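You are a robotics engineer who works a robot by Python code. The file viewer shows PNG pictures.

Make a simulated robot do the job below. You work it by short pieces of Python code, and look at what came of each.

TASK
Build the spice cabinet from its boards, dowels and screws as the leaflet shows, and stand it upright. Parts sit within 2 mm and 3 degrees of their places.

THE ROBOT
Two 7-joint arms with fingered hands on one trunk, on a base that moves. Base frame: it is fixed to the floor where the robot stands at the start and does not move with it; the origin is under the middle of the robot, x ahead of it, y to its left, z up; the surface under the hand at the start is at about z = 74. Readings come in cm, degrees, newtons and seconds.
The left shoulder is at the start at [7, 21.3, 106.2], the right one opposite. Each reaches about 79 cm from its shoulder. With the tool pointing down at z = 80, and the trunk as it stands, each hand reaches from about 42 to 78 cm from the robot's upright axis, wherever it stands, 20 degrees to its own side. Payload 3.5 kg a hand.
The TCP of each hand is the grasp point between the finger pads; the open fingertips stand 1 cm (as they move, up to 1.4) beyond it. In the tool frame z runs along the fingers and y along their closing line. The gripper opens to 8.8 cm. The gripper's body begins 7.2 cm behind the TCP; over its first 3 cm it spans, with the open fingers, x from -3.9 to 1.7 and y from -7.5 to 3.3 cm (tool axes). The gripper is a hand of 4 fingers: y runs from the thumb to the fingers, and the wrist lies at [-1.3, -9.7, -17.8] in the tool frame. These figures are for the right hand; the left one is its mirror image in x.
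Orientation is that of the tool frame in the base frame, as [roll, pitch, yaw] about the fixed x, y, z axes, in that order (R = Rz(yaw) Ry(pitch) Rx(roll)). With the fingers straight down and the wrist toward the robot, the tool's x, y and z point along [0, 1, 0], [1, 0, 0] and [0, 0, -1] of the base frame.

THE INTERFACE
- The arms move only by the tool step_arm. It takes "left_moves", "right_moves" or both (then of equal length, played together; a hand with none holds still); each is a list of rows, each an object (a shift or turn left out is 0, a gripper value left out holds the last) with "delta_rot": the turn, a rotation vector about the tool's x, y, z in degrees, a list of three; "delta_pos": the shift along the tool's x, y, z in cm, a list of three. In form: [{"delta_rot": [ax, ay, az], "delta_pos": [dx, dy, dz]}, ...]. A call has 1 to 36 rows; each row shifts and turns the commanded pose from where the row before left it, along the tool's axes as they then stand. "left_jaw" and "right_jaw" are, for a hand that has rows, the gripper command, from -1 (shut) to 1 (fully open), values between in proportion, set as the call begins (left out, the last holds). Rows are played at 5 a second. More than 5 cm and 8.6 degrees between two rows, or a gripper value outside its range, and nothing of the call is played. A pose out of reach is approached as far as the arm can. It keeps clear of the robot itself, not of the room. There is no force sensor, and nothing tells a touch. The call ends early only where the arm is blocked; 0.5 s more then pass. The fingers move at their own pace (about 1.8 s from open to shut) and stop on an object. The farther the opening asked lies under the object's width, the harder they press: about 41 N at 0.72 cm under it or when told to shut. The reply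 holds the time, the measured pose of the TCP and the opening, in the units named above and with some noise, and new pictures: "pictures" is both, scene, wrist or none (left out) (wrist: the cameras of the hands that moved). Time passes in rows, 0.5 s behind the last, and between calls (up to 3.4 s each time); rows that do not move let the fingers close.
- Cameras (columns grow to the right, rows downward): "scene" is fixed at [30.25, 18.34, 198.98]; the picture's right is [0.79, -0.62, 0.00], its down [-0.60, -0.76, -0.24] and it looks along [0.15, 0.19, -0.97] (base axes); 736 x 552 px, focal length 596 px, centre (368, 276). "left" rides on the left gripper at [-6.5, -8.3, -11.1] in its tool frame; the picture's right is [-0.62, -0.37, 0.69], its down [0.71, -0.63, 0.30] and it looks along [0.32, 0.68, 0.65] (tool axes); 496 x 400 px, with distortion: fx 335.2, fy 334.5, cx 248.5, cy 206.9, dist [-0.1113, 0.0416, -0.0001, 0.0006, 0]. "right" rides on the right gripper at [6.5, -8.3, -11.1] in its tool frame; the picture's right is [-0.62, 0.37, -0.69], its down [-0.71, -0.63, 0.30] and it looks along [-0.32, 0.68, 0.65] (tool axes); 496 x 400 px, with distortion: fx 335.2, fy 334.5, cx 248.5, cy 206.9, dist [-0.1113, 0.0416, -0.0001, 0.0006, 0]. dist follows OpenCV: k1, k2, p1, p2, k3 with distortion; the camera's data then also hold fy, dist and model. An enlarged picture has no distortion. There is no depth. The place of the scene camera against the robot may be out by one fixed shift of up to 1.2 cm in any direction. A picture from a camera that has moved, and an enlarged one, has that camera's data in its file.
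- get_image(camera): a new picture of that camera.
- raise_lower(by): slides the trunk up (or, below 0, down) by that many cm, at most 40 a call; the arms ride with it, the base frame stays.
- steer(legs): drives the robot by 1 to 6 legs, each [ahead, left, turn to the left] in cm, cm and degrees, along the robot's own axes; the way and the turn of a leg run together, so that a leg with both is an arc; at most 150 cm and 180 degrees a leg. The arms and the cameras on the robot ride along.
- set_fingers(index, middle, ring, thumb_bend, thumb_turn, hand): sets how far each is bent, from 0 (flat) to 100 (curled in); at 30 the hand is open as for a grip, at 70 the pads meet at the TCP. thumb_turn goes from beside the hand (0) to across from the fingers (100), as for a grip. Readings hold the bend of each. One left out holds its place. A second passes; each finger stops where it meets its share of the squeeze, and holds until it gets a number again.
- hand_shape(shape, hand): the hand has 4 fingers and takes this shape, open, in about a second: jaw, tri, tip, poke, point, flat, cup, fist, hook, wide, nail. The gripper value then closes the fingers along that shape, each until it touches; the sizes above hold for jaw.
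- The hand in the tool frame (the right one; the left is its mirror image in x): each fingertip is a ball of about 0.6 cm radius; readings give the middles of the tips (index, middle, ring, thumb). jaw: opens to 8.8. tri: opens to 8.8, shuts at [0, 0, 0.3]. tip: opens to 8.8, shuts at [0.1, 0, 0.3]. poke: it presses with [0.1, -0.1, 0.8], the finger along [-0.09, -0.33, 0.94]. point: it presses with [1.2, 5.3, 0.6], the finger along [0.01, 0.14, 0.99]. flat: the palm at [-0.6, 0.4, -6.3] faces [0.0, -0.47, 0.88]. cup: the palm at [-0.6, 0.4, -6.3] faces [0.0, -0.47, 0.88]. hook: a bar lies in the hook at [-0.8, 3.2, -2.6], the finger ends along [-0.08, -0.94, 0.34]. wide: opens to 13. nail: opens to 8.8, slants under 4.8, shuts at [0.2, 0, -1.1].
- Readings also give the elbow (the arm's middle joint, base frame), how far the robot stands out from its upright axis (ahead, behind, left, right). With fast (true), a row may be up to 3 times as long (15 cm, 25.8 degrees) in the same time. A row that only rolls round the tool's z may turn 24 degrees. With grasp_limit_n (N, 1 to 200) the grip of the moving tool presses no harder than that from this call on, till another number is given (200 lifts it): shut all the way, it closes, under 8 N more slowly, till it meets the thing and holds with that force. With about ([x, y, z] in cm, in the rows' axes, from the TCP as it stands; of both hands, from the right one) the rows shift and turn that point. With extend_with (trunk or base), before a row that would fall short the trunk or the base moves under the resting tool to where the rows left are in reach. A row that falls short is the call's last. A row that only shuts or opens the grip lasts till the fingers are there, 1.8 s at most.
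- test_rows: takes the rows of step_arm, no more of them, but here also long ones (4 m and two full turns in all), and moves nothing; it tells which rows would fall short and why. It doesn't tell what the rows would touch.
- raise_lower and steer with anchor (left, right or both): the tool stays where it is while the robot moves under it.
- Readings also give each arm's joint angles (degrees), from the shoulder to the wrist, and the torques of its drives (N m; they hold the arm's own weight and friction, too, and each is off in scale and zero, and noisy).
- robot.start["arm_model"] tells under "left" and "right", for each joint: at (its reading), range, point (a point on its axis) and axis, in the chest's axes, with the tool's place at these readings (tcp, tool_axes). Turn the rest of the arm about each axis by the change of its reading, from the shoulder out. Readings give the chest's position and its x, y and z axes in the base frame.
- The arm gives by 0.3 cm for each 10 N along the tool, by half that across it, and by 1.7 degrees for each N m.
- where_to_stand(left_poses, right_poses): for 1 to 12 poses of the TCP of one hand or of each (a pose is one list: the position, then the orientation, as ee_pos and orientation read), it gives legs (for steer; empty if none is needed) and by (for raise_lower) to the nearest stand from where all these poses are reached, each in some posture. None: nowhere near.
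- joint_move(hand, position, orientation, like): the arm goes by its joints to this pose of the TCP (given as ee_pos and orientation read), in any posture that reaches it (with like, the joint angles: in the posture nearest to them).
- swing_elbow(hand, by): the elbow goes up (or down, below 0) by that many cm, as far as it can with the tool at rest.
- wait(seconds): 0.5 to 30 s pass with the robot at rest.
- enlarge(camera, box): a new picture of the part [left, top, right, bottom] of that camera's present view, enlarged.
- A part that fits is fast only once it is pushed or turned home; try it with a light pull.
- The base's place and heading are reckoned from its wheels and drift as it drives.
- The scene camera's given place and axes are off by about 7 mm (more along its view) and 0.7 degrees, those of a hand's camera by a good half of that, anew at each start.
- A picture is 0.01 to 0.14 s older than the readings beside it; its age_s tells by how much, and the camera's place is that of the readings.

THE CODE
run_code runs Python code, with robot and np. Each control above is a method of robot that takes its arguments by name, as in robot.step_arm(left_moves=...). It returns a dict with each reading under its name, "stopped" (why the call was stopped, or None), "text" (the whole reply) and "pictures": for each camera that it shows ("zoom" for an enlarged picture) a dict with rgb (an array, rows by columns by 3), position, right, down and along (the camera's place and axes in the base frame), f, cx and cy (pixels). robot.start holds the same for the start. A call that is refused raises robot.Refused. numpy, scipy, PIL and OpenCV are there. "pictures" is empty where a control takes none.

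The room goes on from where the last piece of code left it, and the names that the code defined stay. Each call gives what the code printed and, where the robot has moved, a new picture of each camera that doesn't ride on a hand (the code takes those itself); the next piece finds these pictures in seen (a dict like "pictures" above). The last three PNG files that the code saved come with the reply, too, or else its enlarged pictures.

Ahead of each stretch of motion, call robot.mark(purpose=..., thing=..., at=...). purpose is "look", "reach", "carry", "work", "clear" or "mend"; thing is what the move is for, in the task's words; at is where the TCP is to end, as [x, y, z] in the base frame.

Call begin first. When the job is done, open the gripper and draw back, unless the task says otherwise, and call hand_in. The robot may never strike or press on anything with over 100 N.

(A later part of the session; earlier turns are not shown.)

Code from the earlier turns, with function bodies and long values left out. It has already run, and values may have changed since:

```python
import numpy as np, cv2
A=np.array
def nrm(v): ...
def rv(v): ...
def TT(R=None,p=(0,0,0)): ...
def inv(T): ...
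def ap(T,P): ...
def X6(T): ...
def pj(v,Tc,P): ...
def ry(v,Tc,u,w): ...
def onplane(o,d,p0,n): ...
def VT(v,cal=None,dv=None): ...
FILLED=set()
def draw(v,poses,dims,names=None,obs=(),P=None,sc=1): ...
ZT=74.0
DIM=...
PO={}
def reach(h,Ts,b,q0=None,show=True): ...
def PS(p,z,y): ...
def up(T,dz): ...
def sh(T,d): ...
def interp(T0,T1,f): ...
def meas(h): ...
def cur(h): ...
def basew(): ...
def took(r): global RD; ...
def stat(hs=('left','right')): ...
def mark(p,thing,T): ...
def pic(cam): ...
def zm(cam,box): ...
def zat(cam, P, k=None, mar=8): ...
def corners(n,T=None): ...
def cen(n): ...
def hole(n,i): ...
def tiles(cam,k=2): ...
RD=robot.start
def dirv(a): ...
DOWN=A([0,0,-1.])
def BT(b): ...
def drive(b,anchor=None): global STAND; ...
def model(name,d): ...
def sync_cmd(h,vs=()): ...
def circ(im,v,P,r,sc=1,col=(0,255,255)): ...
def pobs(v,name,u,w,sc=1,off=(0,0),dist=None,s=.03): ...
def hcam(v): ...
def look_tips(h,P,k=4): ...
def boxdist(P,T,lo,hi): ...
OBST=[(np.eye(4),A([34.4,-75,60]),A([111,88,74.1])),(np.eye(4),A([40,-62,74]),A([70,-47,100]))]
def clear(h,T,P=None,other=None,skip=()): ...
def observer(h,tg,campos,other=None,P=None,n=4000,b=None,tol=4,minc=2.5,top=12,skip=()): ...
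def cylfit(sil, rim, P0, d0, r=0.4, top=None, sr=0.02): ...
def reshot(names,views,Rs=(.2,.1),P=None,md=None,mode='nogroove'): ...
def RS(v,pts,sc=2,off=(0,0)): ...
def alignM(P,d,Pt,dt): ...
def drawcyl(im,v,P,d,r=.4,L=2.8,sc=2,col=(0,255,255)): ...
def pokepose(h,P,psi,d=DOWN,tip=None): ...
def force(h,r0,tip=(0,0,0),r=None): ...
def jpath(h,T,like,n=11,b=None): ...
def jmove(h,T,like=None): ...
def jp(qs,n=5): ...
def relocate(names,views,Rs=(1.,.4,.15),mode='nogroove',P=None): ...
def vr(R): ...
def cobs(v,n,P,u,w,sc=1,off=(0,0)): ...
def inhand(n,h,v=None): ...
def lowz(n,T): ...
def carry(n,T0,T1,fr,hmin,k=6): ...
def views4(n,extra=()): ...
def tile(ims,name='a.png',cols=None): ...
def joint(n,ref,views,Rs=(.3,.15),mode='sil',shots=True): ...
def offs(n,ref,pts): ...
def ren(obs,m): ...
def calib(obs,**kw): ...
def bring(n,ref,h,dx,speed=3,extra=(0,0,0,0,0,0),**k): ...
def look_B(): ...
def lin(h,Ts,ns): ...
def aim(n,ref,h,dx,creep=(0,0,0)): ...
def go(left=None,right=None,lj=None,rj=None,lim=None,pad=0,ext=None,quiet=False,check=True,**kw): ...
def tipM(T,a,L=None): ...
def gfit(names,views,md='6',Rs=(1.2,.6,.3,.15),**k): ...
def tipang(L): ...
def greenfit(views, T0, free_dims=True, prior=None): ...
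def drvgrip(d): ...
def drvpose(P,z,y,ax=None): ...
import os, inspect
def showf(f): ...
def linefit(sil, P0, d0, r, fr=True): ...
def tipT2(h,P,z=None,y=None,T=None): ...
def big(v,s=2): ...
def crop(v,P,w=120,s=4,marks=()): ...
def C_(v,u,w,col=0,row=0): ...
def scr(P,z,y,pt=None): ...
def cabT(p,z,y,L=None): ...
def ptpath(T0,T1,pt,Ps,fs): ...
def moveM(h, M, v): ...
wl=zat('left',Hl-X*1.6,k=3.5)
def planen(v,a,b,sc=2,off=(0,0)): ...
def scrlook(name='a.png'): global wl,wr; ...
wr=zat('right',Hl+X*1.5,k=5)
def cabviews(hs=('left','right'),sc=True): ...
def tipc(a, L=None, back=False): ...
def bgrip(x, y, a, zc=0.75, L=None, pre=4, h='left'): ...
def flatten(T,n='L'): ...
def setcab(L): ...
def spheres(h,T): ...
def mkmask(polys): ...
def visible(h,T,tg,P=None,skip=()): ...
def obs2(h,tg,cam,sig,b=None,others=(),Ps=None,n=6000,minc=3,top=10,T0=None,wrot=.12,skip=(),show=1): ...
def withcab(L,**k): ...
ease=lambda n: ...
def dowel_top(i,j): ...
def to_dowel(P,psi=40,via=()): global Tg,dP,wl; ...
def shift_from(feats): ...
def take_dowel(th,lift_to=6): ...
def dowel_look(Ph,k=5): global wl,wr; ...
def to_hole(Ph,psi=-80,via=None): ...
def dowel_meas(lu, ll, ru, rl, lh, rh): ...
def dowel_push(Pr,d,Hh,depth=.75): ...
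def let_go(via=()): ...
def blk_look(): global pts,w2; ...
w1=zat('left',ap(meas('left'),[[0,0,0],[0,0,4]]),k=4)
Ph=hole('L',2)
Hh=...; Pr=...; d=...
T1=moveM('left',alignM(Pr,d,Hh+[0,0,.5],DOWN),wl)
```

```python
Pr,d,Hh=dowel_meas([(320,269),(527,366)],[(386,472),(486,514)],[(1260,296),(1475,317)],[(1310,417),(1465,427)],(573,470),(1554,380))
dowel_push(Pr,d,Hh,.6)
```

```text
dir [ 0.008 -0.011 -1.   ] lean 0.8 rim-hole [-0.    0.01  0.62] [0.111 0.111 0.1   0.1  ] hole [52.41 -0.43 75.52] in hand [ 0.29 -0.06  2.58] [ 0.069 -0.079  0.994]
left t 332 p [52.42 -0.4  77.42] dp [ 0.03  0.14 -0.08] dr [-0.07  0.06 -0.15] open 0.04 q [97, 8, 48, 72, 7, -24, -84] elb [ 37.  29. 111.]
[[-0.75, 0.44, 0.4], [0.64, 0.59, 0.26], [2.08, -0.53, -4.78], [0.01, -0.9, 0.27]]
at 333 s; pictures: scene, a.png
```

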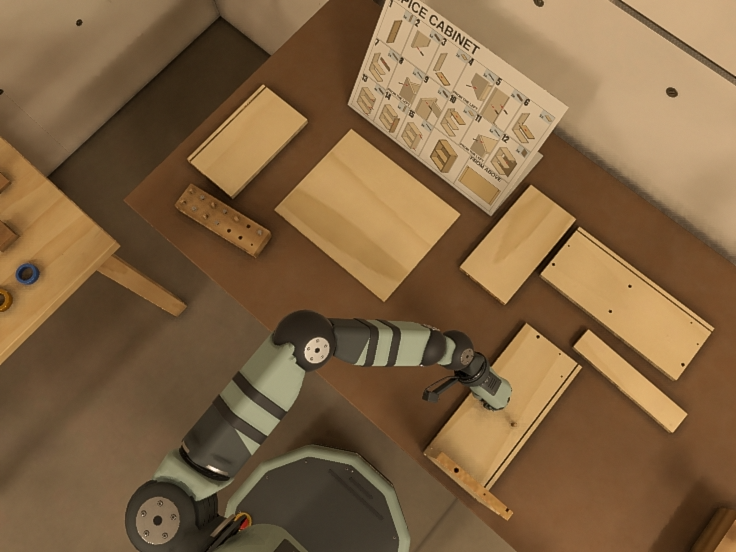

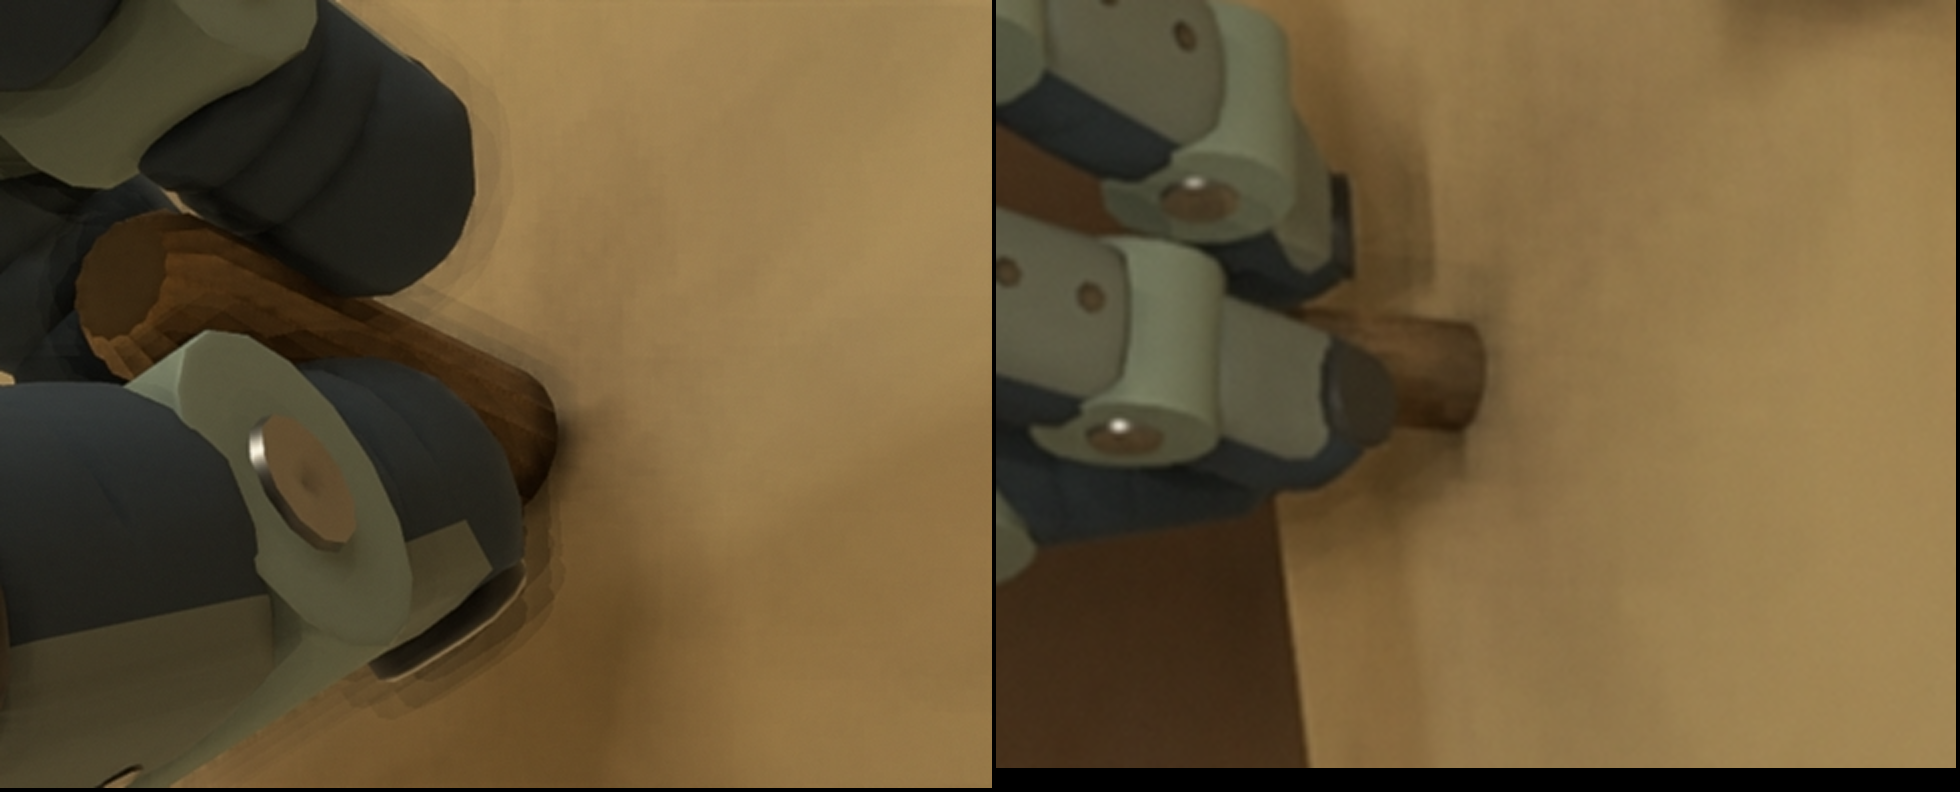

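```python
FILLED.add(('L',2))
let_go()
Tp=pokepose('left',Hh+[0,0,2.62],-80);print(X6(inv(cur('left'))@Tp),Tp[:3,:3].round(2).T)
took(robot.hand_shape(shape='poke',hand='left'))
mark('reach','dowel (to press it home)',Tp)
go(left=[(up(Tp,1.0),5)],pad=1)
print(RD['left_fingertips'])
def poke_look(P):
    global wl,wr
    wl=zat('left',[P,P+[0,0,1]],k=5);wr=zat('right',P,k=6);H=hcam(wl);ft=ap(H,RD['left_fingertips'][0])
    im=big(wl).copy();circ(im,wl,ft,.6,2)
    tile([im,crop(wr,P,w=120,s=4)],'a.png');return ft
ft=poke_look(Hh+[0,0,2.6]);print(ft,Hh)
```

```text
[  0.34584672  -0.43485439   2.04563799 -14.57147397  -1.76086883
   1.36556526] [[ 0.99  0.14 -0.09]
 [ 0.16 -0.93  0.33]
 [-0.04 -0.34 -0.94]]
left t 339 p [5.261e+01 4.000e-02 7.977e+01] dp [ 0.06  0.28 -0.14] dr [-0.07  0.13  0.05] open 0.0 q [92, 17, 51, 75, -5, -26, -87] elb [ 36.  33. 109.]
[[-0.21, 0.02, 0.32], [0.78, -0.27, -4.01], [2.09, -0.63, -4.65], [-0.48, -0.21, -3.36]]
[52.28126706 -0.15252763 79.50509488] [52.4062239 -0.4346948 75.5161125]
at 339 s; pictures: scene, a.png
```

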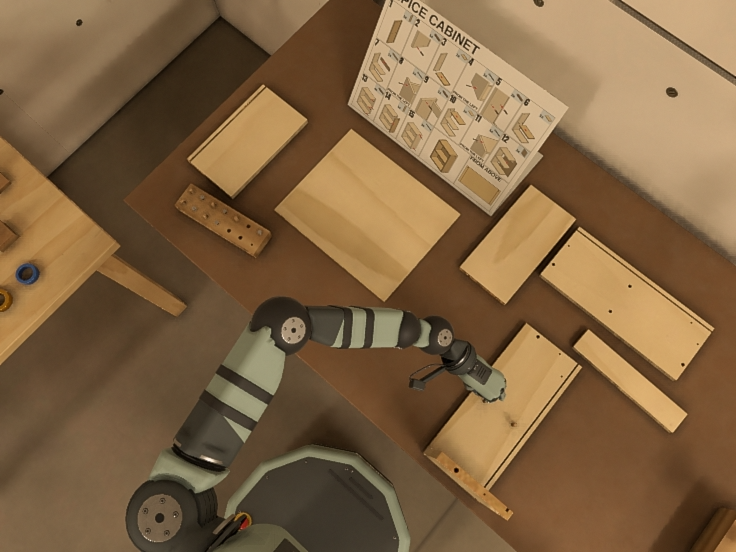

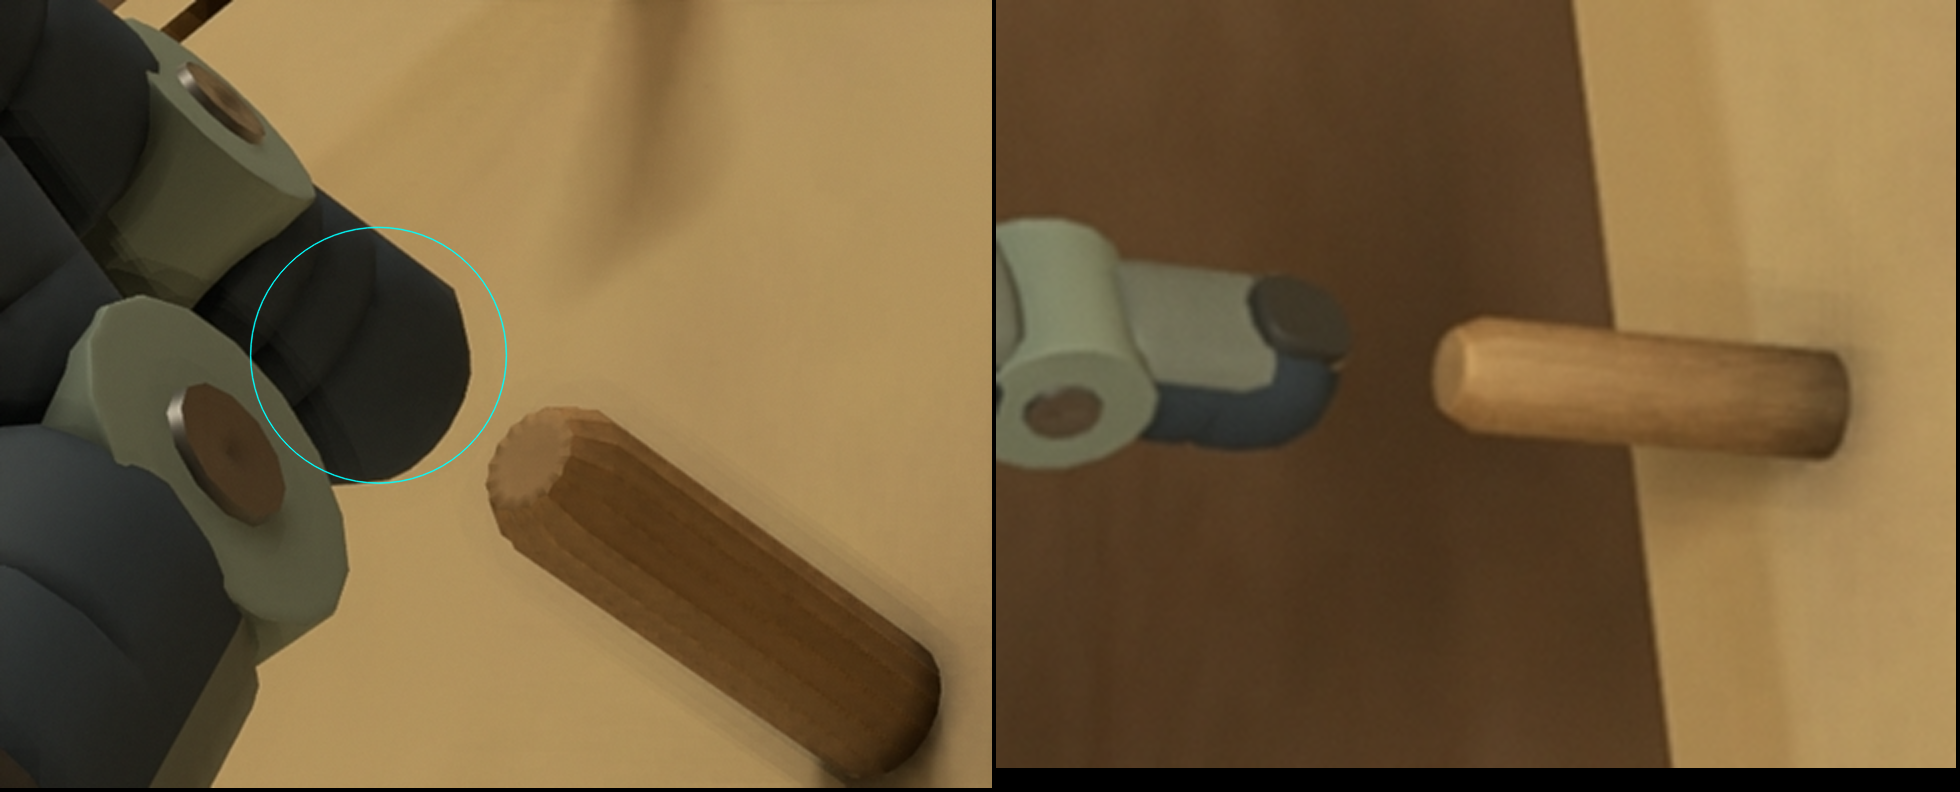

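```python
def press(h,gap,depth,n=6,what='dowel home'):
    global rP0,TP0
    rP0=RD;TP0=cur(h);m0=meas(h);mark('work','press '+what,up(TP0,-gap-depth))
    go(**{h:lin(h,[up(TP0,-gap),up(TP0,-gap-depth)],[2,n])},pad=1,quiet=True)
    print('F',force(h,rP0),'moved',(meas(h)[:3,3]-m0[:3,3]).round(2),RD[h+'_fingertips'][0])
def dowel_h(P,v):
    im=crop(v,P+[0,0,1.2],w=120,s=4,marks=[P+[0,0,z] for z in(0,2,2.6)]);return im
press('left',.75,2.2)
wr=zat('right',Hh+[0,0,1.2],k=6);wl=zat('left',Hh+[0,0,1.5],k=5);tile([big(wl),dowel_h(Hh,wr)],'a.png')
```

```text
F [  0.2  -0.6 -18.4] moved [-0.   -0.35 -1.77] [-0.26, -0.14, 0.18]
at 341 s; pictures: scene, a.png
```

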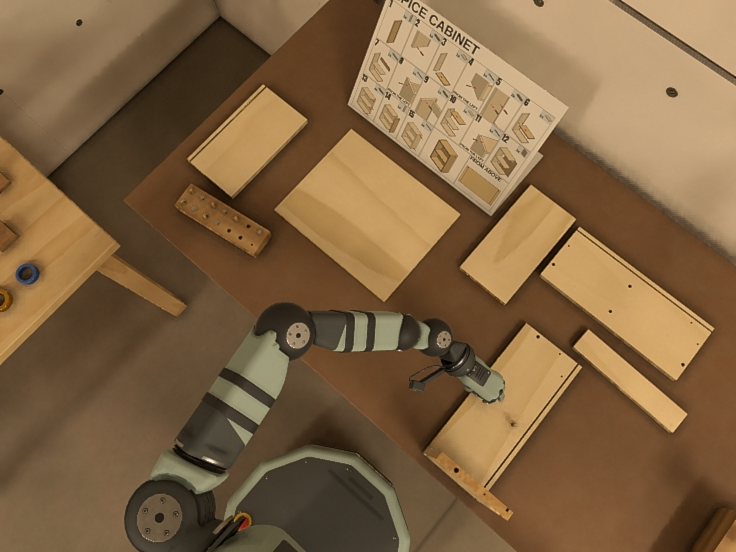

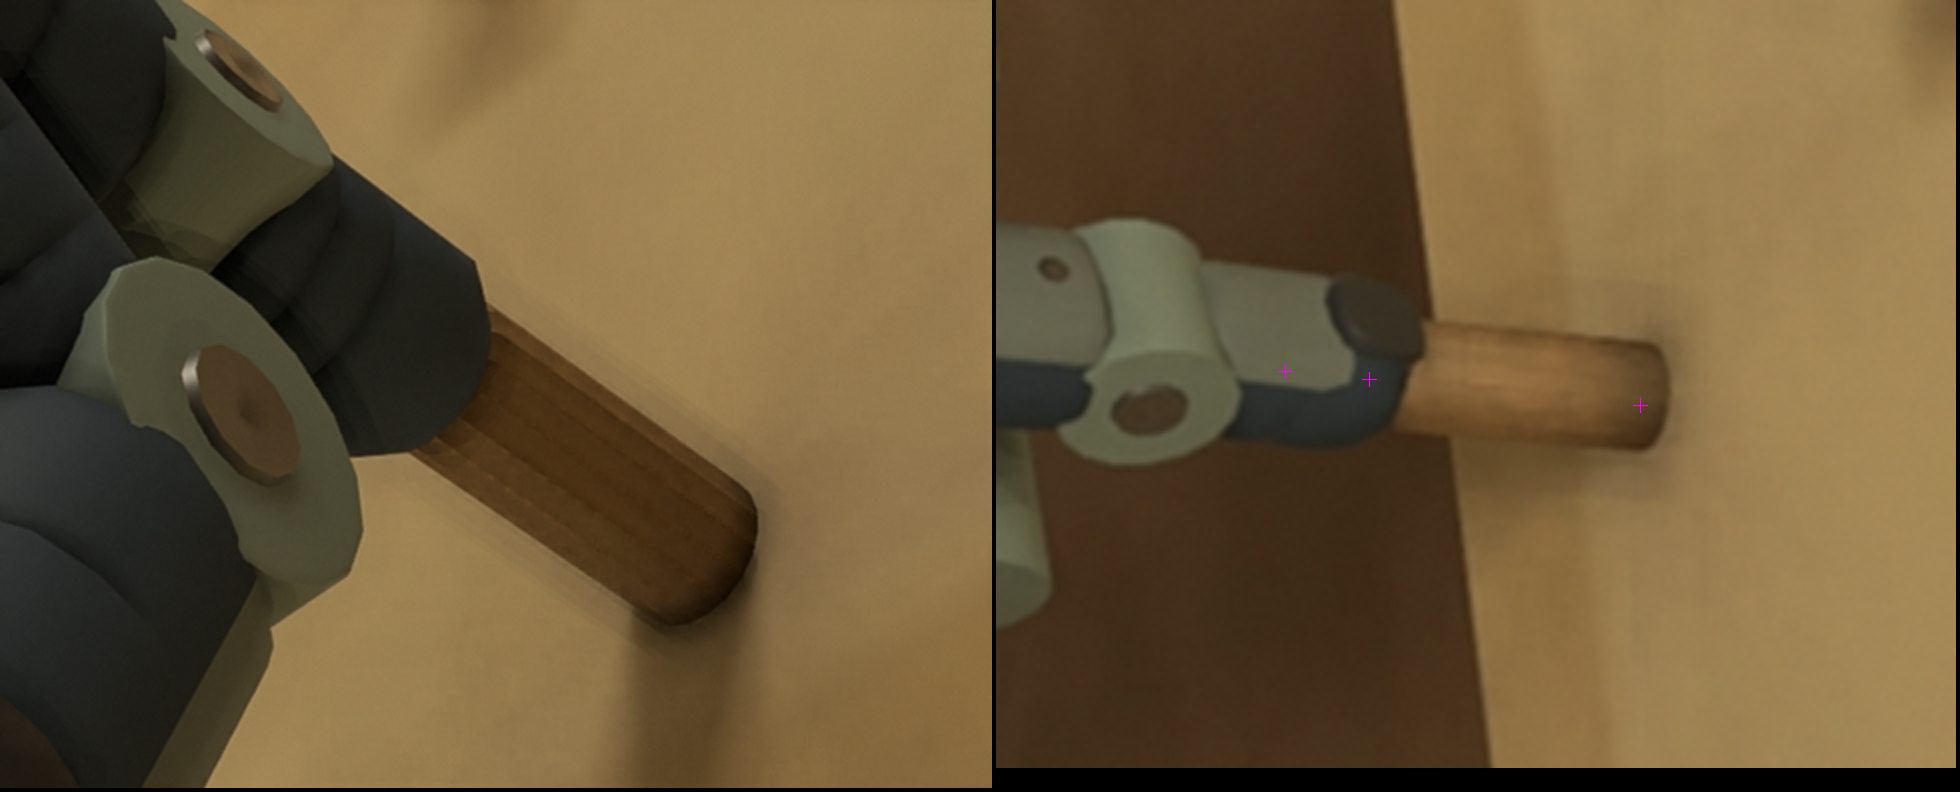

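```python
go(left=lin('left',[up(TP0,-3.65)],[3]),pad=1,quiet=True);print(force('left',rP0),(meas('left')[:3,3]-TP0[:3,3]).round(2))
H2_=Hh.copy();H3_=H2_+hole('L',3)-hole('L',2)
Tn=sh(TP0,H3_-H2_);mark('reach','rear dowel (to press it home)',Tn)
go(left=[(up(TP0,.3),8),(up(Tn,.3),12),Tn])
ft=poke_look(H3_+[0,0,2.6]);print(ft,H3_)
w3=zat('right',H2_+[0,0,1.2],k=6);tile([dowel_h(H2_,w3)],'b.png')
```

```text
[  1.7  -1.6 -28.6] [ 0.16 -0.14 -1.95]
left t 344 p [52.61 -7.25 79.65] dp [-0.01  0.09 -0.26] dr [0.01 0.24 0.04] open 0.0 q [90, 6, 54, 67, -2, -24, -84] elb [ 36.  28. 108.]
[52.2356452  -7.15235638 79.40161726] [52.48061416 -7.53430508 75.5161125 ]
at 344 s; pictures: scene, a.png, b.png
```

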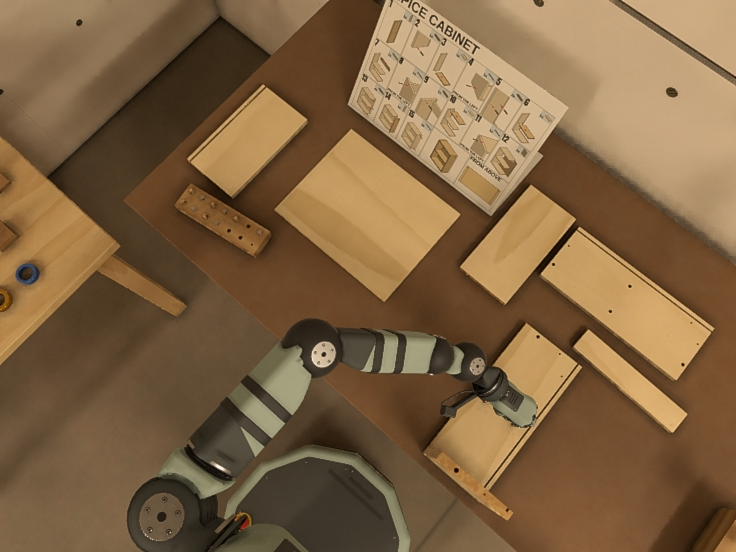

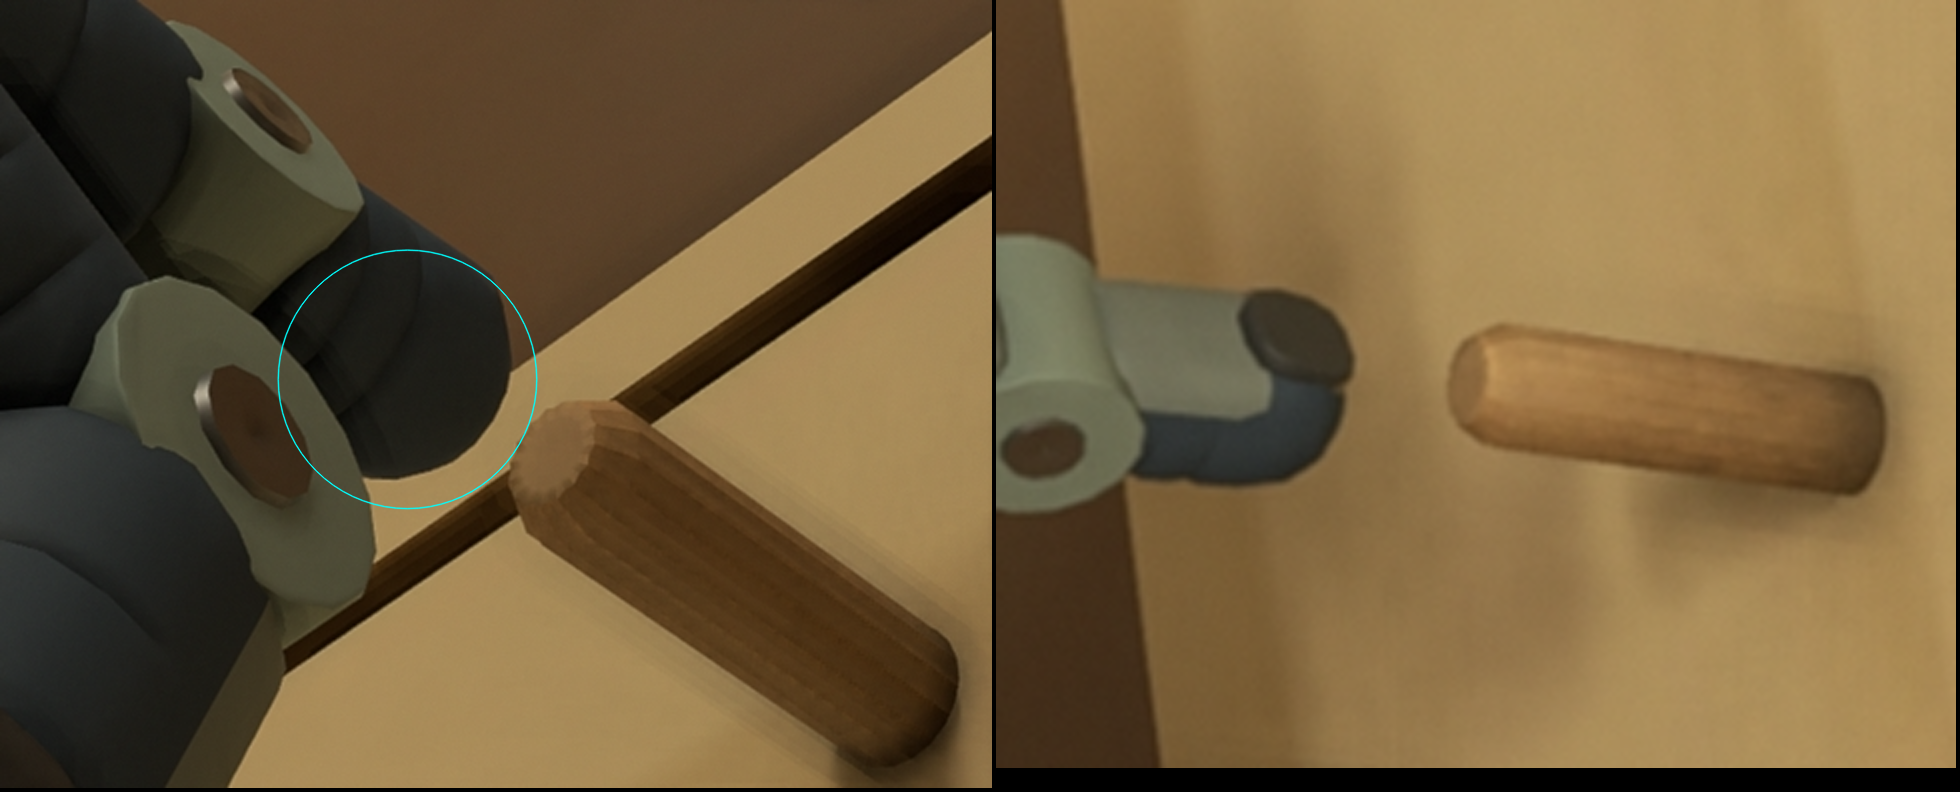

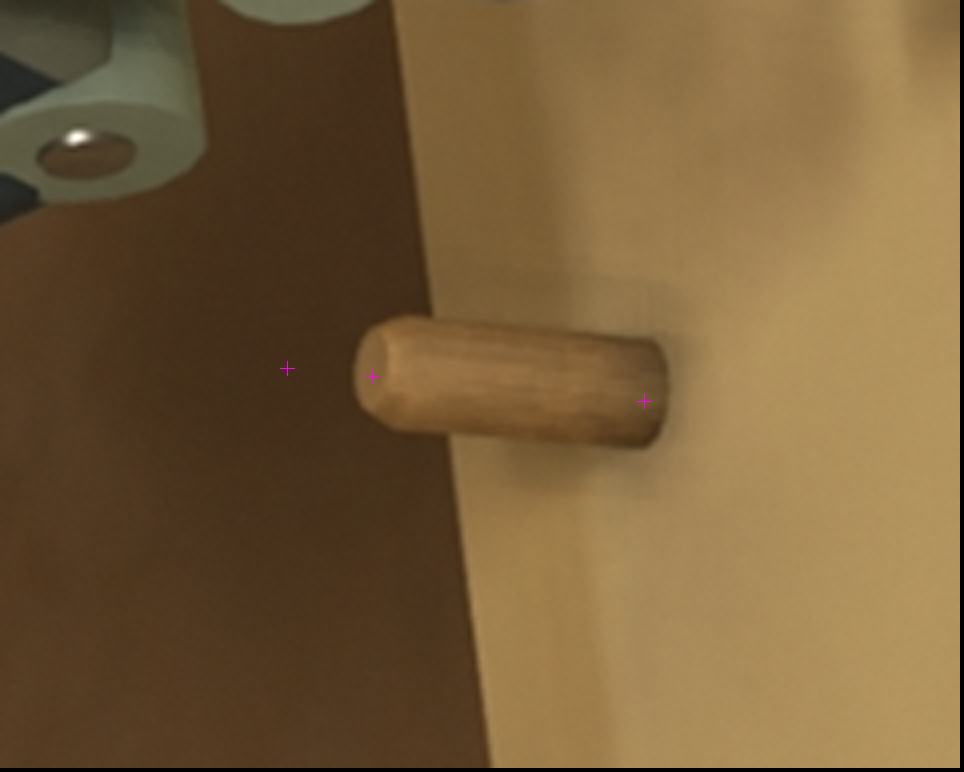

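```python
rP0=RD;TP0=sh(cur('left'),[.17,-.08,0]);mark('work','press rear dowel home',up(TP0,-3.5))
go(left=lin('left',[up(TP0,-.5),up(TP0,-3.55)],[2,8]),pad=1,quiet=True);print(force('left',rP0))
mark('clear','dowel',up(TP0,5))
go(left=[(up(TP0,0),8),up(TP0,5)])
w3=zat('right',H3_+[0,0,1.2],k=6);tile([dowel_h(H3_,w3)],'a.png')
```

```text
[  3.7  -3.1 -32.1]
left t 349 p [52.75 -7.22 84.83] dp [-0.05  0.2  -0.08] dr [0.04 0.04 0.04] open 0.0 q [96, 9, 57, 72, 1, -25, -81] elb [ 36.  29. 111.]
at 349 s; pictures: scene, a.png
```

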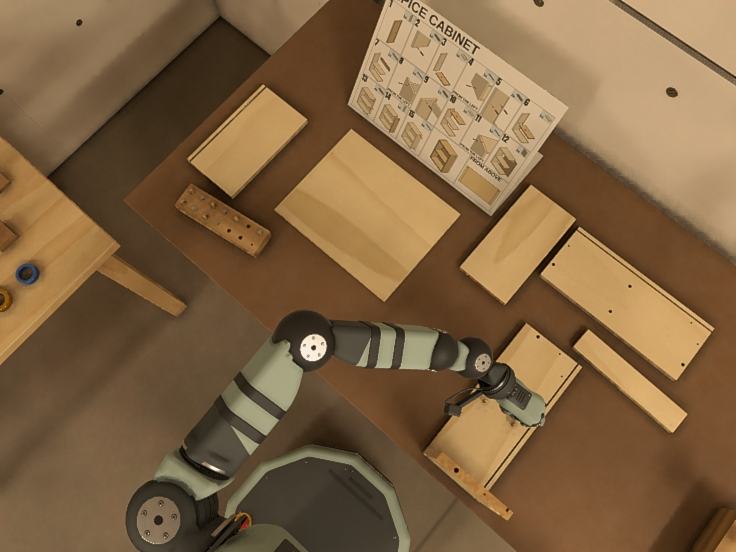

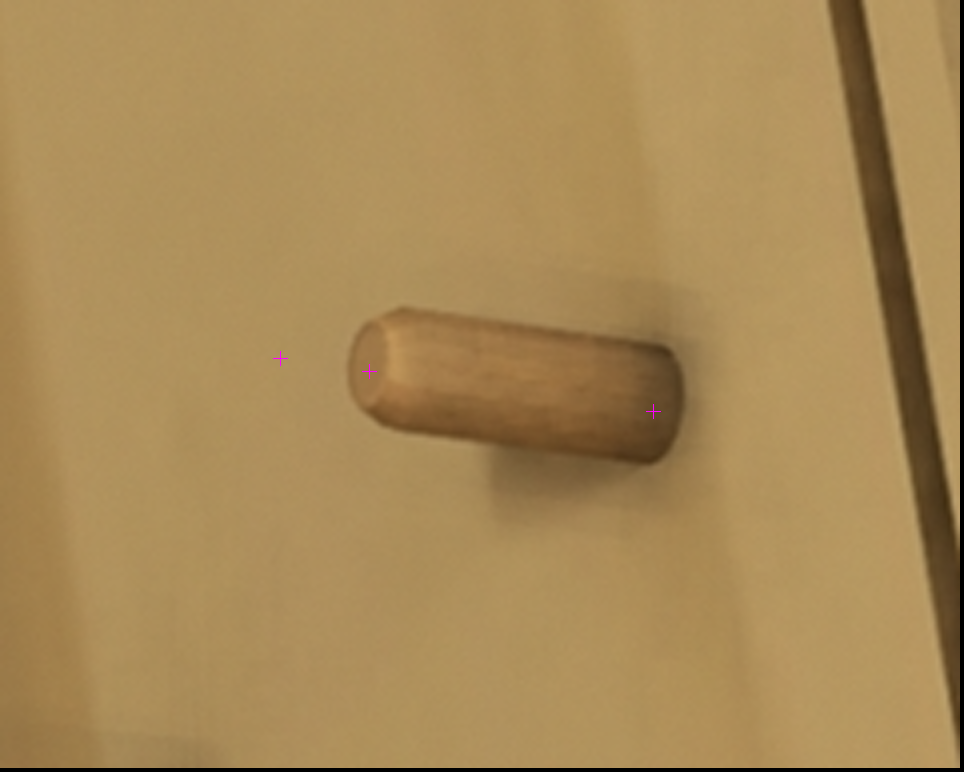

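```python
v0=pic('scene');b=basew()
im=v0['rgb'].copy()
for z,col in((20,(255,0,0)),(30,(0,255,0)),(40,(0,0,255))):
    P=A([[b[0]+27*np.cos(a),b[1]+27*np.sin(a),z] for a in np.linspace(0,6.28,60)])
    for q in pj(v0,VT(v0),P): cv2.circle(im,tuple(int(x) for x in q),1,col,-1)
tile([big(im[352:552,100:500],2),big(zm('right',[130,240,330,400]))],'a.png')
import glob;fs=sorted(glob.glob('pics/*'),key=lambda s:int(os.path.basename(s).split('_')[0]) if os.path.basename(s)[0].isdigit() else 0);print(len(fs),fs[:6],fs[-3:])
```

```text
1384 ['pics/000_scene.png', 'pics/000_left.json', 'pics/000_left.png', 'pics/000_scene.json', 'pics/000_right.png', 'pics/000_right.json'] ['pics/917_scene.png', 'pics/918_zoom.png', 'pics/918_zoom.json']
at 349 s; pictures: a.png
```

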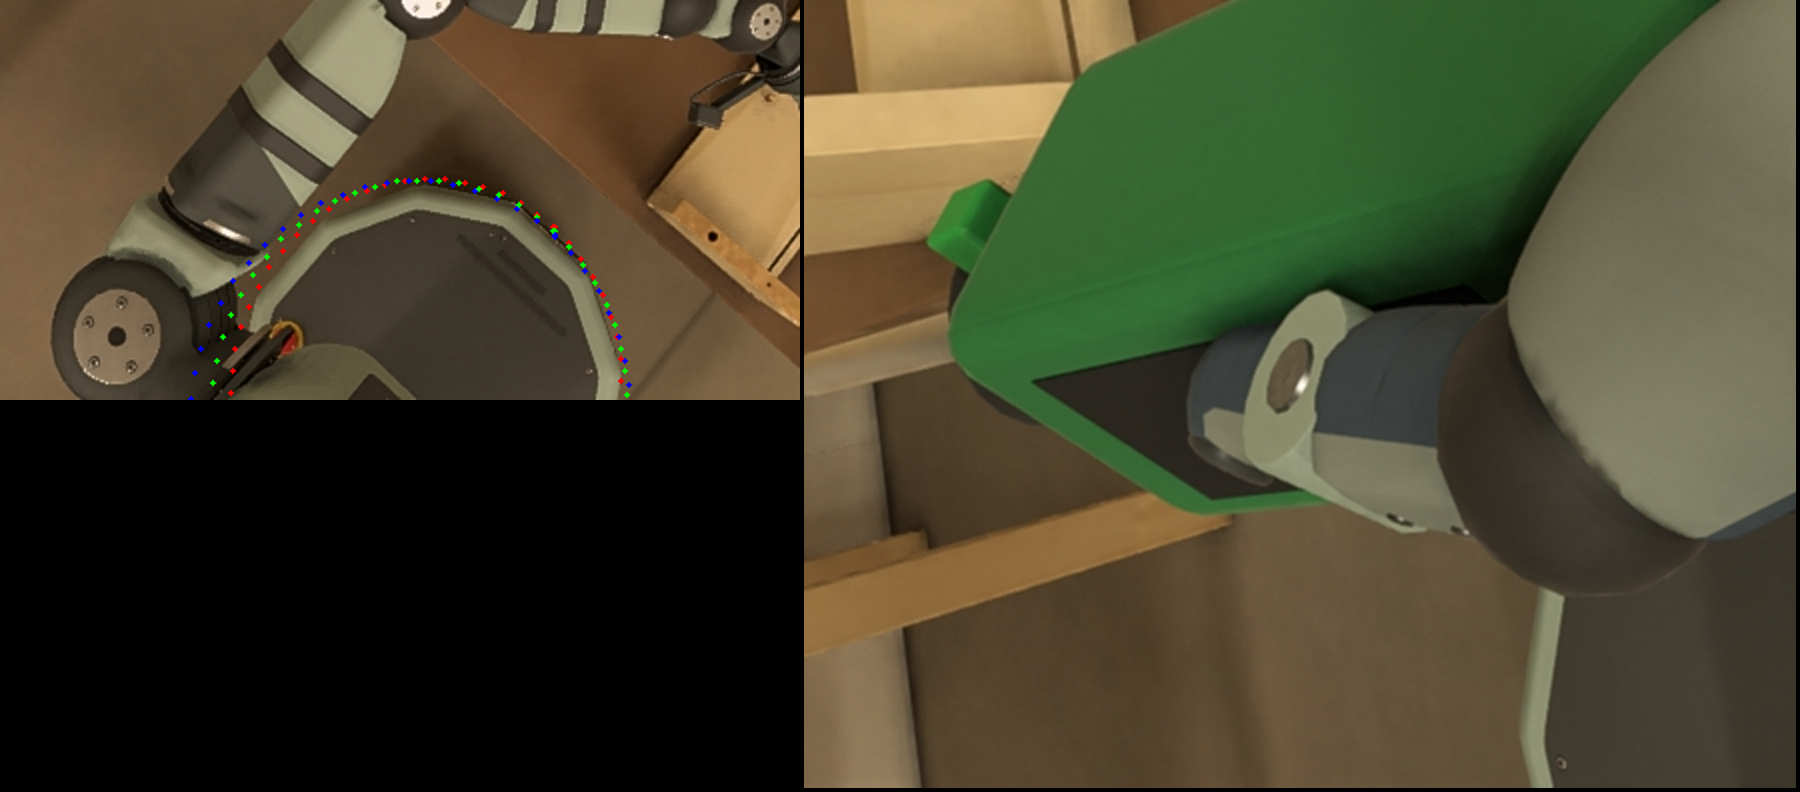

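```python
print(corners('S').round(1)[::2],X6(PO['S']))
o,k=ry(v0,VT(v0),296,535);print('torso front',onplane(o,k,[0,0,110],[0,0,1]).round(1))
cS=cen('S');aS=PO['S'][:3,0]   # long axis
yS=-PO['S'][:3,1]
Gp=PS(cS+[0,0,-.8],DOWN,yS)@TT(rv([0,0,3]));print(Gp.round(2))
LV=PO['L'].copy()
# symmetric placing: far end goes down
cF=ap(LV,[14,6.55,15.75]);Rf=rv([0,90,0]);Rf=LV[:3,:3]@np.stack([[0,0,1],[0,-1,0],[1,0,0]],1)@Rf
MS=TT(Rf,cF)@inv(TT(PO['S'][:3,:3],cS));Gf=MS@Gp;print(Gf.round(2))
path=[Gp,up(Gp,6),up(interp(Gp,Gf,.3),10),up(interp(Gp,Gf,.65),9),up(Gf,5),Gf]
for b in([10,10,-40,106],[14,5,-30,106],[15,0,-20,104],[15,-5,-20,104],[12,15,-55,104],[16,10,-45,104],[15,-10,-5,104]):
    print(b);reach('left',path,b,[96,9,57,72,1,-25,-81])
```

```text
[[70.9  8.4 74. ]
 [70.9 20.7 74. ]
 [95.9  8.3 74. ]
 [95.9 20.6 74. ]] [69.40806476  7.97872864 58.98455114  0.          0.         -0.17847059]
torso front [ 15.8  11.2 110. ]
[[ 1.000e+00 -6.000e-02  0.000e+00  8.343e+01]
 [-6.000e-02 -1.000e+00  0.000e+00  1.449e+01]
 [ 0.000e+00  0.000e+00 -1.000e+00  7.393e+01]
 [ 0.000e+00  0.000e+00  0.000e+00  1.000e+00]]
[[ 0.000e+00  1.000e-02 -1.000e+00  5.152e+01]
 [-5.000e-02 -1.000e+00 -1.000e-02 -4.130e+00]
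 [-1.000e+00  5.000e-02 -0.000e+00  8.798e+01]
 [ 0.000e+00  0.000e+00  0.000e+00  1.000e+00]]
[10, 10, -40, 106]
 q [ 89.  53.  32.  34. -12. -64. -93.] err 0.0 mar 32 elb [ 58.  27. 103.] wr [85. 24. 92.]
 q [105.  54.  16.  43. -18. -64. -85.] err 0.0 mar 41 elb [ 58.  28. 108.] wr [85. 24. 98.]
 q [120.  52.  16.  57. -12. -80. -65.] err 0.0 mar 35 elb [ 57.  28. 113.] wr [ 83.  19. 103.]
 q [113.  58.  39.  73.  -1. -84. -46.] err 0.0 mar 31 elb [ 57.  29. 111.] wr [ 79.  12. 100.]
 q [ 78.  62.  76.  90. -12. -74. -16.] err 0.0 mar 41 elb [ 57.  30. 102.] wr [69.  6. 91.]
 q [ 74.  57.  71.  84. -21. -76. -16.] err 0.0 mar 39 elb [ 57.  28. 100.] wr [69.  6. 86.]
[14, 5, -30, 106]
 q [ 96.  47.  24.  46. -13. -59. -94.] err 0.0 mar 44 elb [ 60.  27. 106.] wr [85. 24. 92.]
 q [109.  47.  13.  52. -20. -60. -86.] err 0.0 mar 50 elb [ 59.  28. 110.] wr [85. 24. 98.]
 q [121.  46.  16.  65. -14. -77. -66.] err 0.0 mar 38 elb [ 58.  28. 115.] wr [ 83.  19. 103.]
 q [114.  52.  39.  80.  -5. -82. -45.] err 0.0 mar 33 elb [ 58.  30. 112.] wr [ 79.  12. 100.]
 q [ 83.  56.  69.  96. -11. -72. -18.] err 0.0 mar 43 elb [ 58.  30. 103.] wr [69.  6. 91.]
 q [ 79.  52.  64.  90. -18. -74. -20.] err 0.0 mar 41 elb [ 59.  29. 101.] wr [69.  6. 86.]
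[15, 0, -20, 104]
 q [ 91.  37.  30.  34. -13. -69. -94.] err 0.0 mar 32 elb [ 58.  25. 102.] wr [85. 24. 92.]
 q [103.  38.  22.  41. -19. -69. -86.] err 0.0 mar 39 elb [ 57.  26. 107.] wr [85. 24. 98.]
 q [116.  38.  26.  57. -10. -84. -69.] err 0.0 mar 31 elb [ 56.  26. 112.] wr [ 83.  19. 103.]
 q [111.  44.  45.  75.   2. -88. -49.] err 0.0 mar 27 elb [ 56.  28. 110.] wr [ 79.  12. 100.]
 q [ 83.  50.  77.  96.   1. -77. -23.] err 0.0 mar 38 elb [ 56.  30. 101.] wr [69.  6. 91.]
 q [ 80.  47.  70.  91.  -4. -78. -27.] err 0.0 mar 37 elb [56. 29. 99.] wr [69.  6. 86.]
[15, -5, -20, 104]
 q [  87.   39.   34.   26.   -8.  -76. -102.] err 0.0 mar 24 elb [ 57.  21. 101.] wr [85. 24. 92.]
 q [100.  42.  25.  35. -16. -76. -93.] err 0.0 mar 33 elb [ 57.  22. 105.] wr [85. 24. 98.]
 q [117.  41.  22.  56.  -6. -88. -76.] err 0.0 mar 27 elb [ 56.  23. 112.] wr [ 83.  19. 103.]
 q [116.  48.  38.  76.   2. -92. -53.] err 0.0 mar 23 elb [ 55.  25. 111.] wr [ 79.  12. 100.]
 q [ 85.  58.  75.  99.   7. -81. -28.] err 0.0 mar 34 elb [ 54.  29. 102.] wr [69.  6. 91.]
 q [ 83.  54.  68.  94.   4. -82. -34.] err 0.0 mar 33 elb [ 55.  27. 101.] wr [69.  6. 86.]
[12, 15, -55, 104]
 q [ 131.   76.    7.   62.   17.  -51. -115.] err 0.0 mar 39 elb [ 61.  31. 107.] wr [85. 24. 92.]
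 q [ 142.   77.   17.   60.   47.  -49. -133.] err 0.0 mar 28 elb [ 61.  32. 108.] wr [85. 24. 98.]
 q [ 144.   69.   18.   65.   61.  -68. -117.] err 0.0 mar 23 elb [ 61.  30. 112.] wr [ 83.  19. 103.]
 q [130.  77.  43.  82.  55. -74. -82.] err 0.0 mar 29 elb [ 61.  31. 108.] wr [ 79.  12. 100.]
 q [ 92.  80.  60. 103. -20. -65. -12.] err 0.0 mar 41 elb [ 61.  31. 103.] wr [69.  6. 91.]
 q [ 84.  74.  56.  97. -30. -66. -13.] err 0.0 mar 47 elb [ 62.  29. 101.] wr [69.  6. 86.]
[16, 10, -45, 104]
 q [ 131.   68.    2.   73.    5.  -47. -108.] err 0.0 mar 39 elb [ 63.  32. 109.] wr [85. 24. 92.]
 q [133.  50. -31.  72. -46. -45. -71.] err 0.0 mar 37 elb [ 63.  26. 115.] wr [85. 24. 98.]
 q [141.  47. -26.  78. -57. -63. -38.] err 0.0 mar 27 elb [ 62.  26. 117.] wr [ 83.  19. 103.]
 q [139.  55.  -7.  92. -55. -70. -13.] err 0.0 mar 29 elb [ 63.  28. 115.] wr [ 79.  12. 100.]
 q [111.  65.  28. 109. -40. -60.  -7.] err 0.0 mar 35 elb [ 64.  29. 107.] wr [69.  6. 91.]
 q [ 98.  63.  35. 104. -39. -61. -13.] err 0.0 mar 40 elb [ 65.  27. 104.] wr [69.  6. 86.]
[15, -10, -5, 104]
 q [  82.   21.   36.   11.   -4.  -81. -106.] err 3.7 mar 9 elb [52. 17. 98.] wr [81. 23. 92.]
 q [  88.   21.   35.   11.   -4.  -86. -103.] err 2.9 mar 9 elb [ 53.  17. 101.] wr [82. 23. 98.]
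 q [  93.   17.   40.   11.   -8. -110.  -74.] err 0.7 mar 5 elb [ 53.  15. 103.] wr [ 83.  19. 104.]
 q [ 104.   28.   48.   55.   -0. -105.  -53.] err 0.0 mar 10 elb [ 52.  20. 109.] wr [ 79.  12. 100.]
 q [ 87.  40.  73.  85.  10. -92. -31.] err 0.0 mar 23 elb [ 50.  25. 102.] wr [69.  6. 91.]
 q [ 84.  36.  66.  80.   2. -93. -32.] err 0.0 mar 22 elb [ 50.  24. 100.] wr [69.  6. 86.]
at 349 s; pictures: none, as the robot has not moved
```

```python
S_=lambda u,w:ry(v0,VT(v0),u,w)
a=onplane(*S_(490,215),[0,0,ZT],[0,0,1]);b=onplane(*S_(349,105),[0,0,ZT],[0,0,1]);c=onplane(*S_(542,153),[0,0,ZT],[0,0,1])
t_=onplane(*S_(568,107),a,nrm(b-a));print(a,b,c,t_)
Mb=inv(BT([-2.1,25.5,29.8]))
for z in(100,118):
    print(z,[ap(Mb,onplane(*S_(*p),[0,0,z],[0,0,1])).round(0)[:2] for p in((103,458),(207,478),(228,488),(60,457),(10,440))])
```

```text
[85.038272   23.04608059 73.98455114] [85.16140903 64.63979668 73.98455114] [104.49051079  23.32684187  73.98455114] [100.92526847  22.99904758  98.71313563]
100 [array([12., 12.]), array([12., -5.]), array([11., -8.]), array([11., 19.]), array([12., 28.])]
118 [array([14.,  5.]), array([14., -9.]), array([ 14., -12.]), array([13., 10.]), array([14., 17.])]
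at 349 s; pictures: none, as the robot has not moved
```

```python
sl=nrm([15.9,0,24.7]);OBST.append((TT(np.stack([sl,[0,1,0],np.cross(sl,[0,1,0])],1),[85,23,ZT]),A([0,0,-.3]),A([29.5,41.7,.3])))
Gp=PS(cS-aS*3+[0,0,-.75],DOWN,yS)@TT(rv([0,0,2]))
mark('reach','shelf',Gp)
go(left=[PS([58,8,86],DOWN,dirv(-88))])
took(robot.hand_shape(shape='wide',hand='left'))
bSh=[10,10,-40]
drive(bSh,anchor='both');stat();print(RD['text'][:200] if RD.get('stopped') else '')
vs=cabviews(sc=False);relocate(['K','S','R','Ra','L','B'],vs)
tile([draw(pic('right'),PO,DIM),draw(pic('left'),PO,DIM)],'a.png');print(RD['left_fingertips'],RD['left_bend'],basew())
```

```text
left t 350 p [57.84  8.2  85.93] dp [-0.16  0.2  -0.07] dr [-0.1   0.1   0.14] open 0.0 q [108, 11, 41, 65, 7, -45, -90] elb [ 35.  31. 117.]
base [ 10.2  10.2 -39.9 109.9]
left t 358 p [57.67  8.45 85.95] dp [-0.33  0.45 -0.05] dr [0.09 0.3  0.44] open 12.96 q [170, 97, 15, 128, 62, -5, -101] elb [ 49.  43. 107.]
right t 358 p [ 31.65 -35.78  90.14] dp [0.48 0.06 0.08] dr [ 0.13 -0.06  0.03] open 2.73 q [97, 58, 56, 79, 22, -70, -6] elb [  0. -41. 110.]

edges 577 med 0.017 p90 0.083 | pts 8 med 0.005 max 0.018
stand 8 shift at work [-0.1  -0.29 -0.  ] yaw -0.07 [0.05 0.05 0.06]
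[[-0.46, 6.96, -1.19], [0.91, 7.11, -1.08], [2.17, 7.18, -1.39], [-0.07, -7.1, -1.31]] [13.0, 15.0, 12.0, 0.0, 100.0] [ 10.08469632   9.95310473 -39.93243124 109.89      ]
at 358 s; pictures: scene, a.png
```

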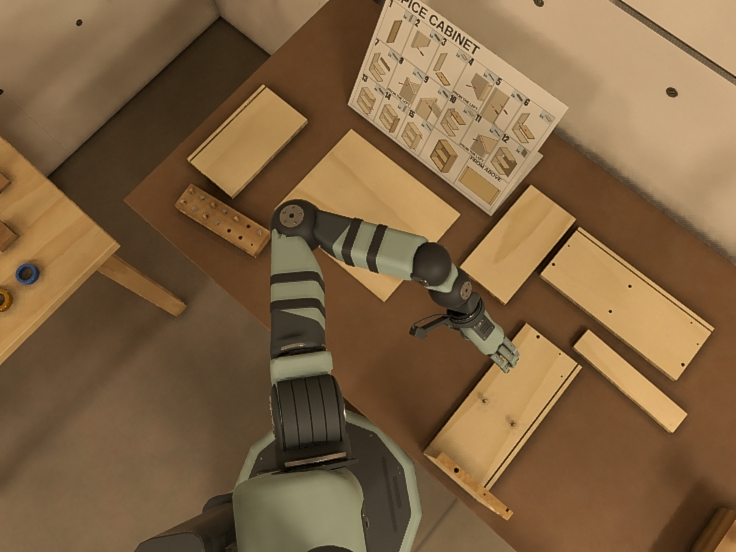

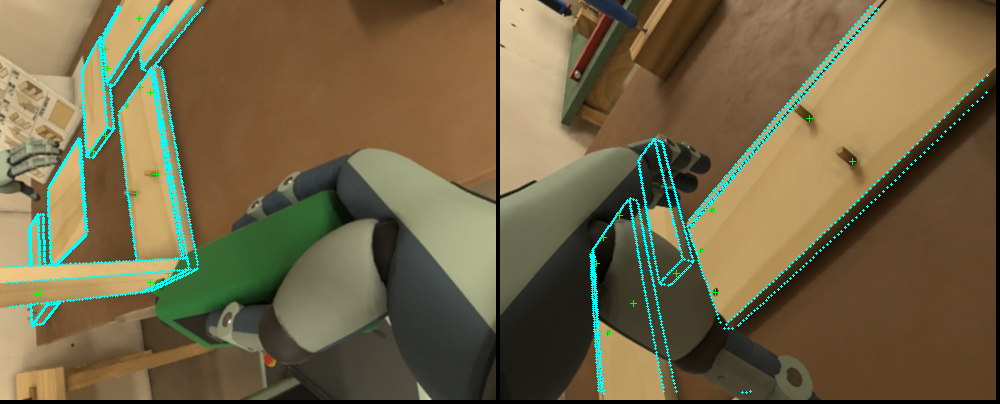

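```python
sync_cmd('left',vs[:4]);sync_cmd('right',vs[4:8]);print(corners('R').round(1)[::2])
Gp=PS(cS-aS*5.8+[0,0,-.8],DOWN,yS)@TT(rv([0,0,1.5]))
mark('reach','shelf',Gp)
go(left=[up(Gp,7),(up(Gp,2.2),8)])
vL=tiles('left');ss=zat('scene',corners('S'),k=4);reshot(['S','R','Ra','K','L'],vL)
Hh=hcam(vL[0]);print(ap(inv(PO['S'])@Hh,A(RD['left_fingertips'])).round(2),model('S',DIM)['lo'],model('S',DIM)['hi'])
tile([big(draw(pic('left'),PO,DIM)),draw(ss,PO,DIM,['S'])],'a.png')
```

```text
[[80.9  6.7 75.5]
 [94.9  6.7 75.5]
 [80.9  6.7 74. ]
 [94.9  6.7 74. ]]
left t 361 p [77.59 14.41 76.16] dp [-0.04 -0.09  0.03] dr [-0.   -0.1   0.05] open 12.96 q [107, 63, 27, 66, 9, -46, -111] elb [ 57.  32. 112.]
edges 420 med 0.013 p90 0.039 | pts 2 med 0.013 max 0.034
[[ 7.46 -0.39 18.32]
 [ 8.82 -0.57 18.21]
 [10.08 -0.67 18.51]
 [ 8.17 13.66 18.44]] [ 1.5  0.4 15. ] [26.5 12.7 16.5]
at 361 s; pictures: scene, a.png
```

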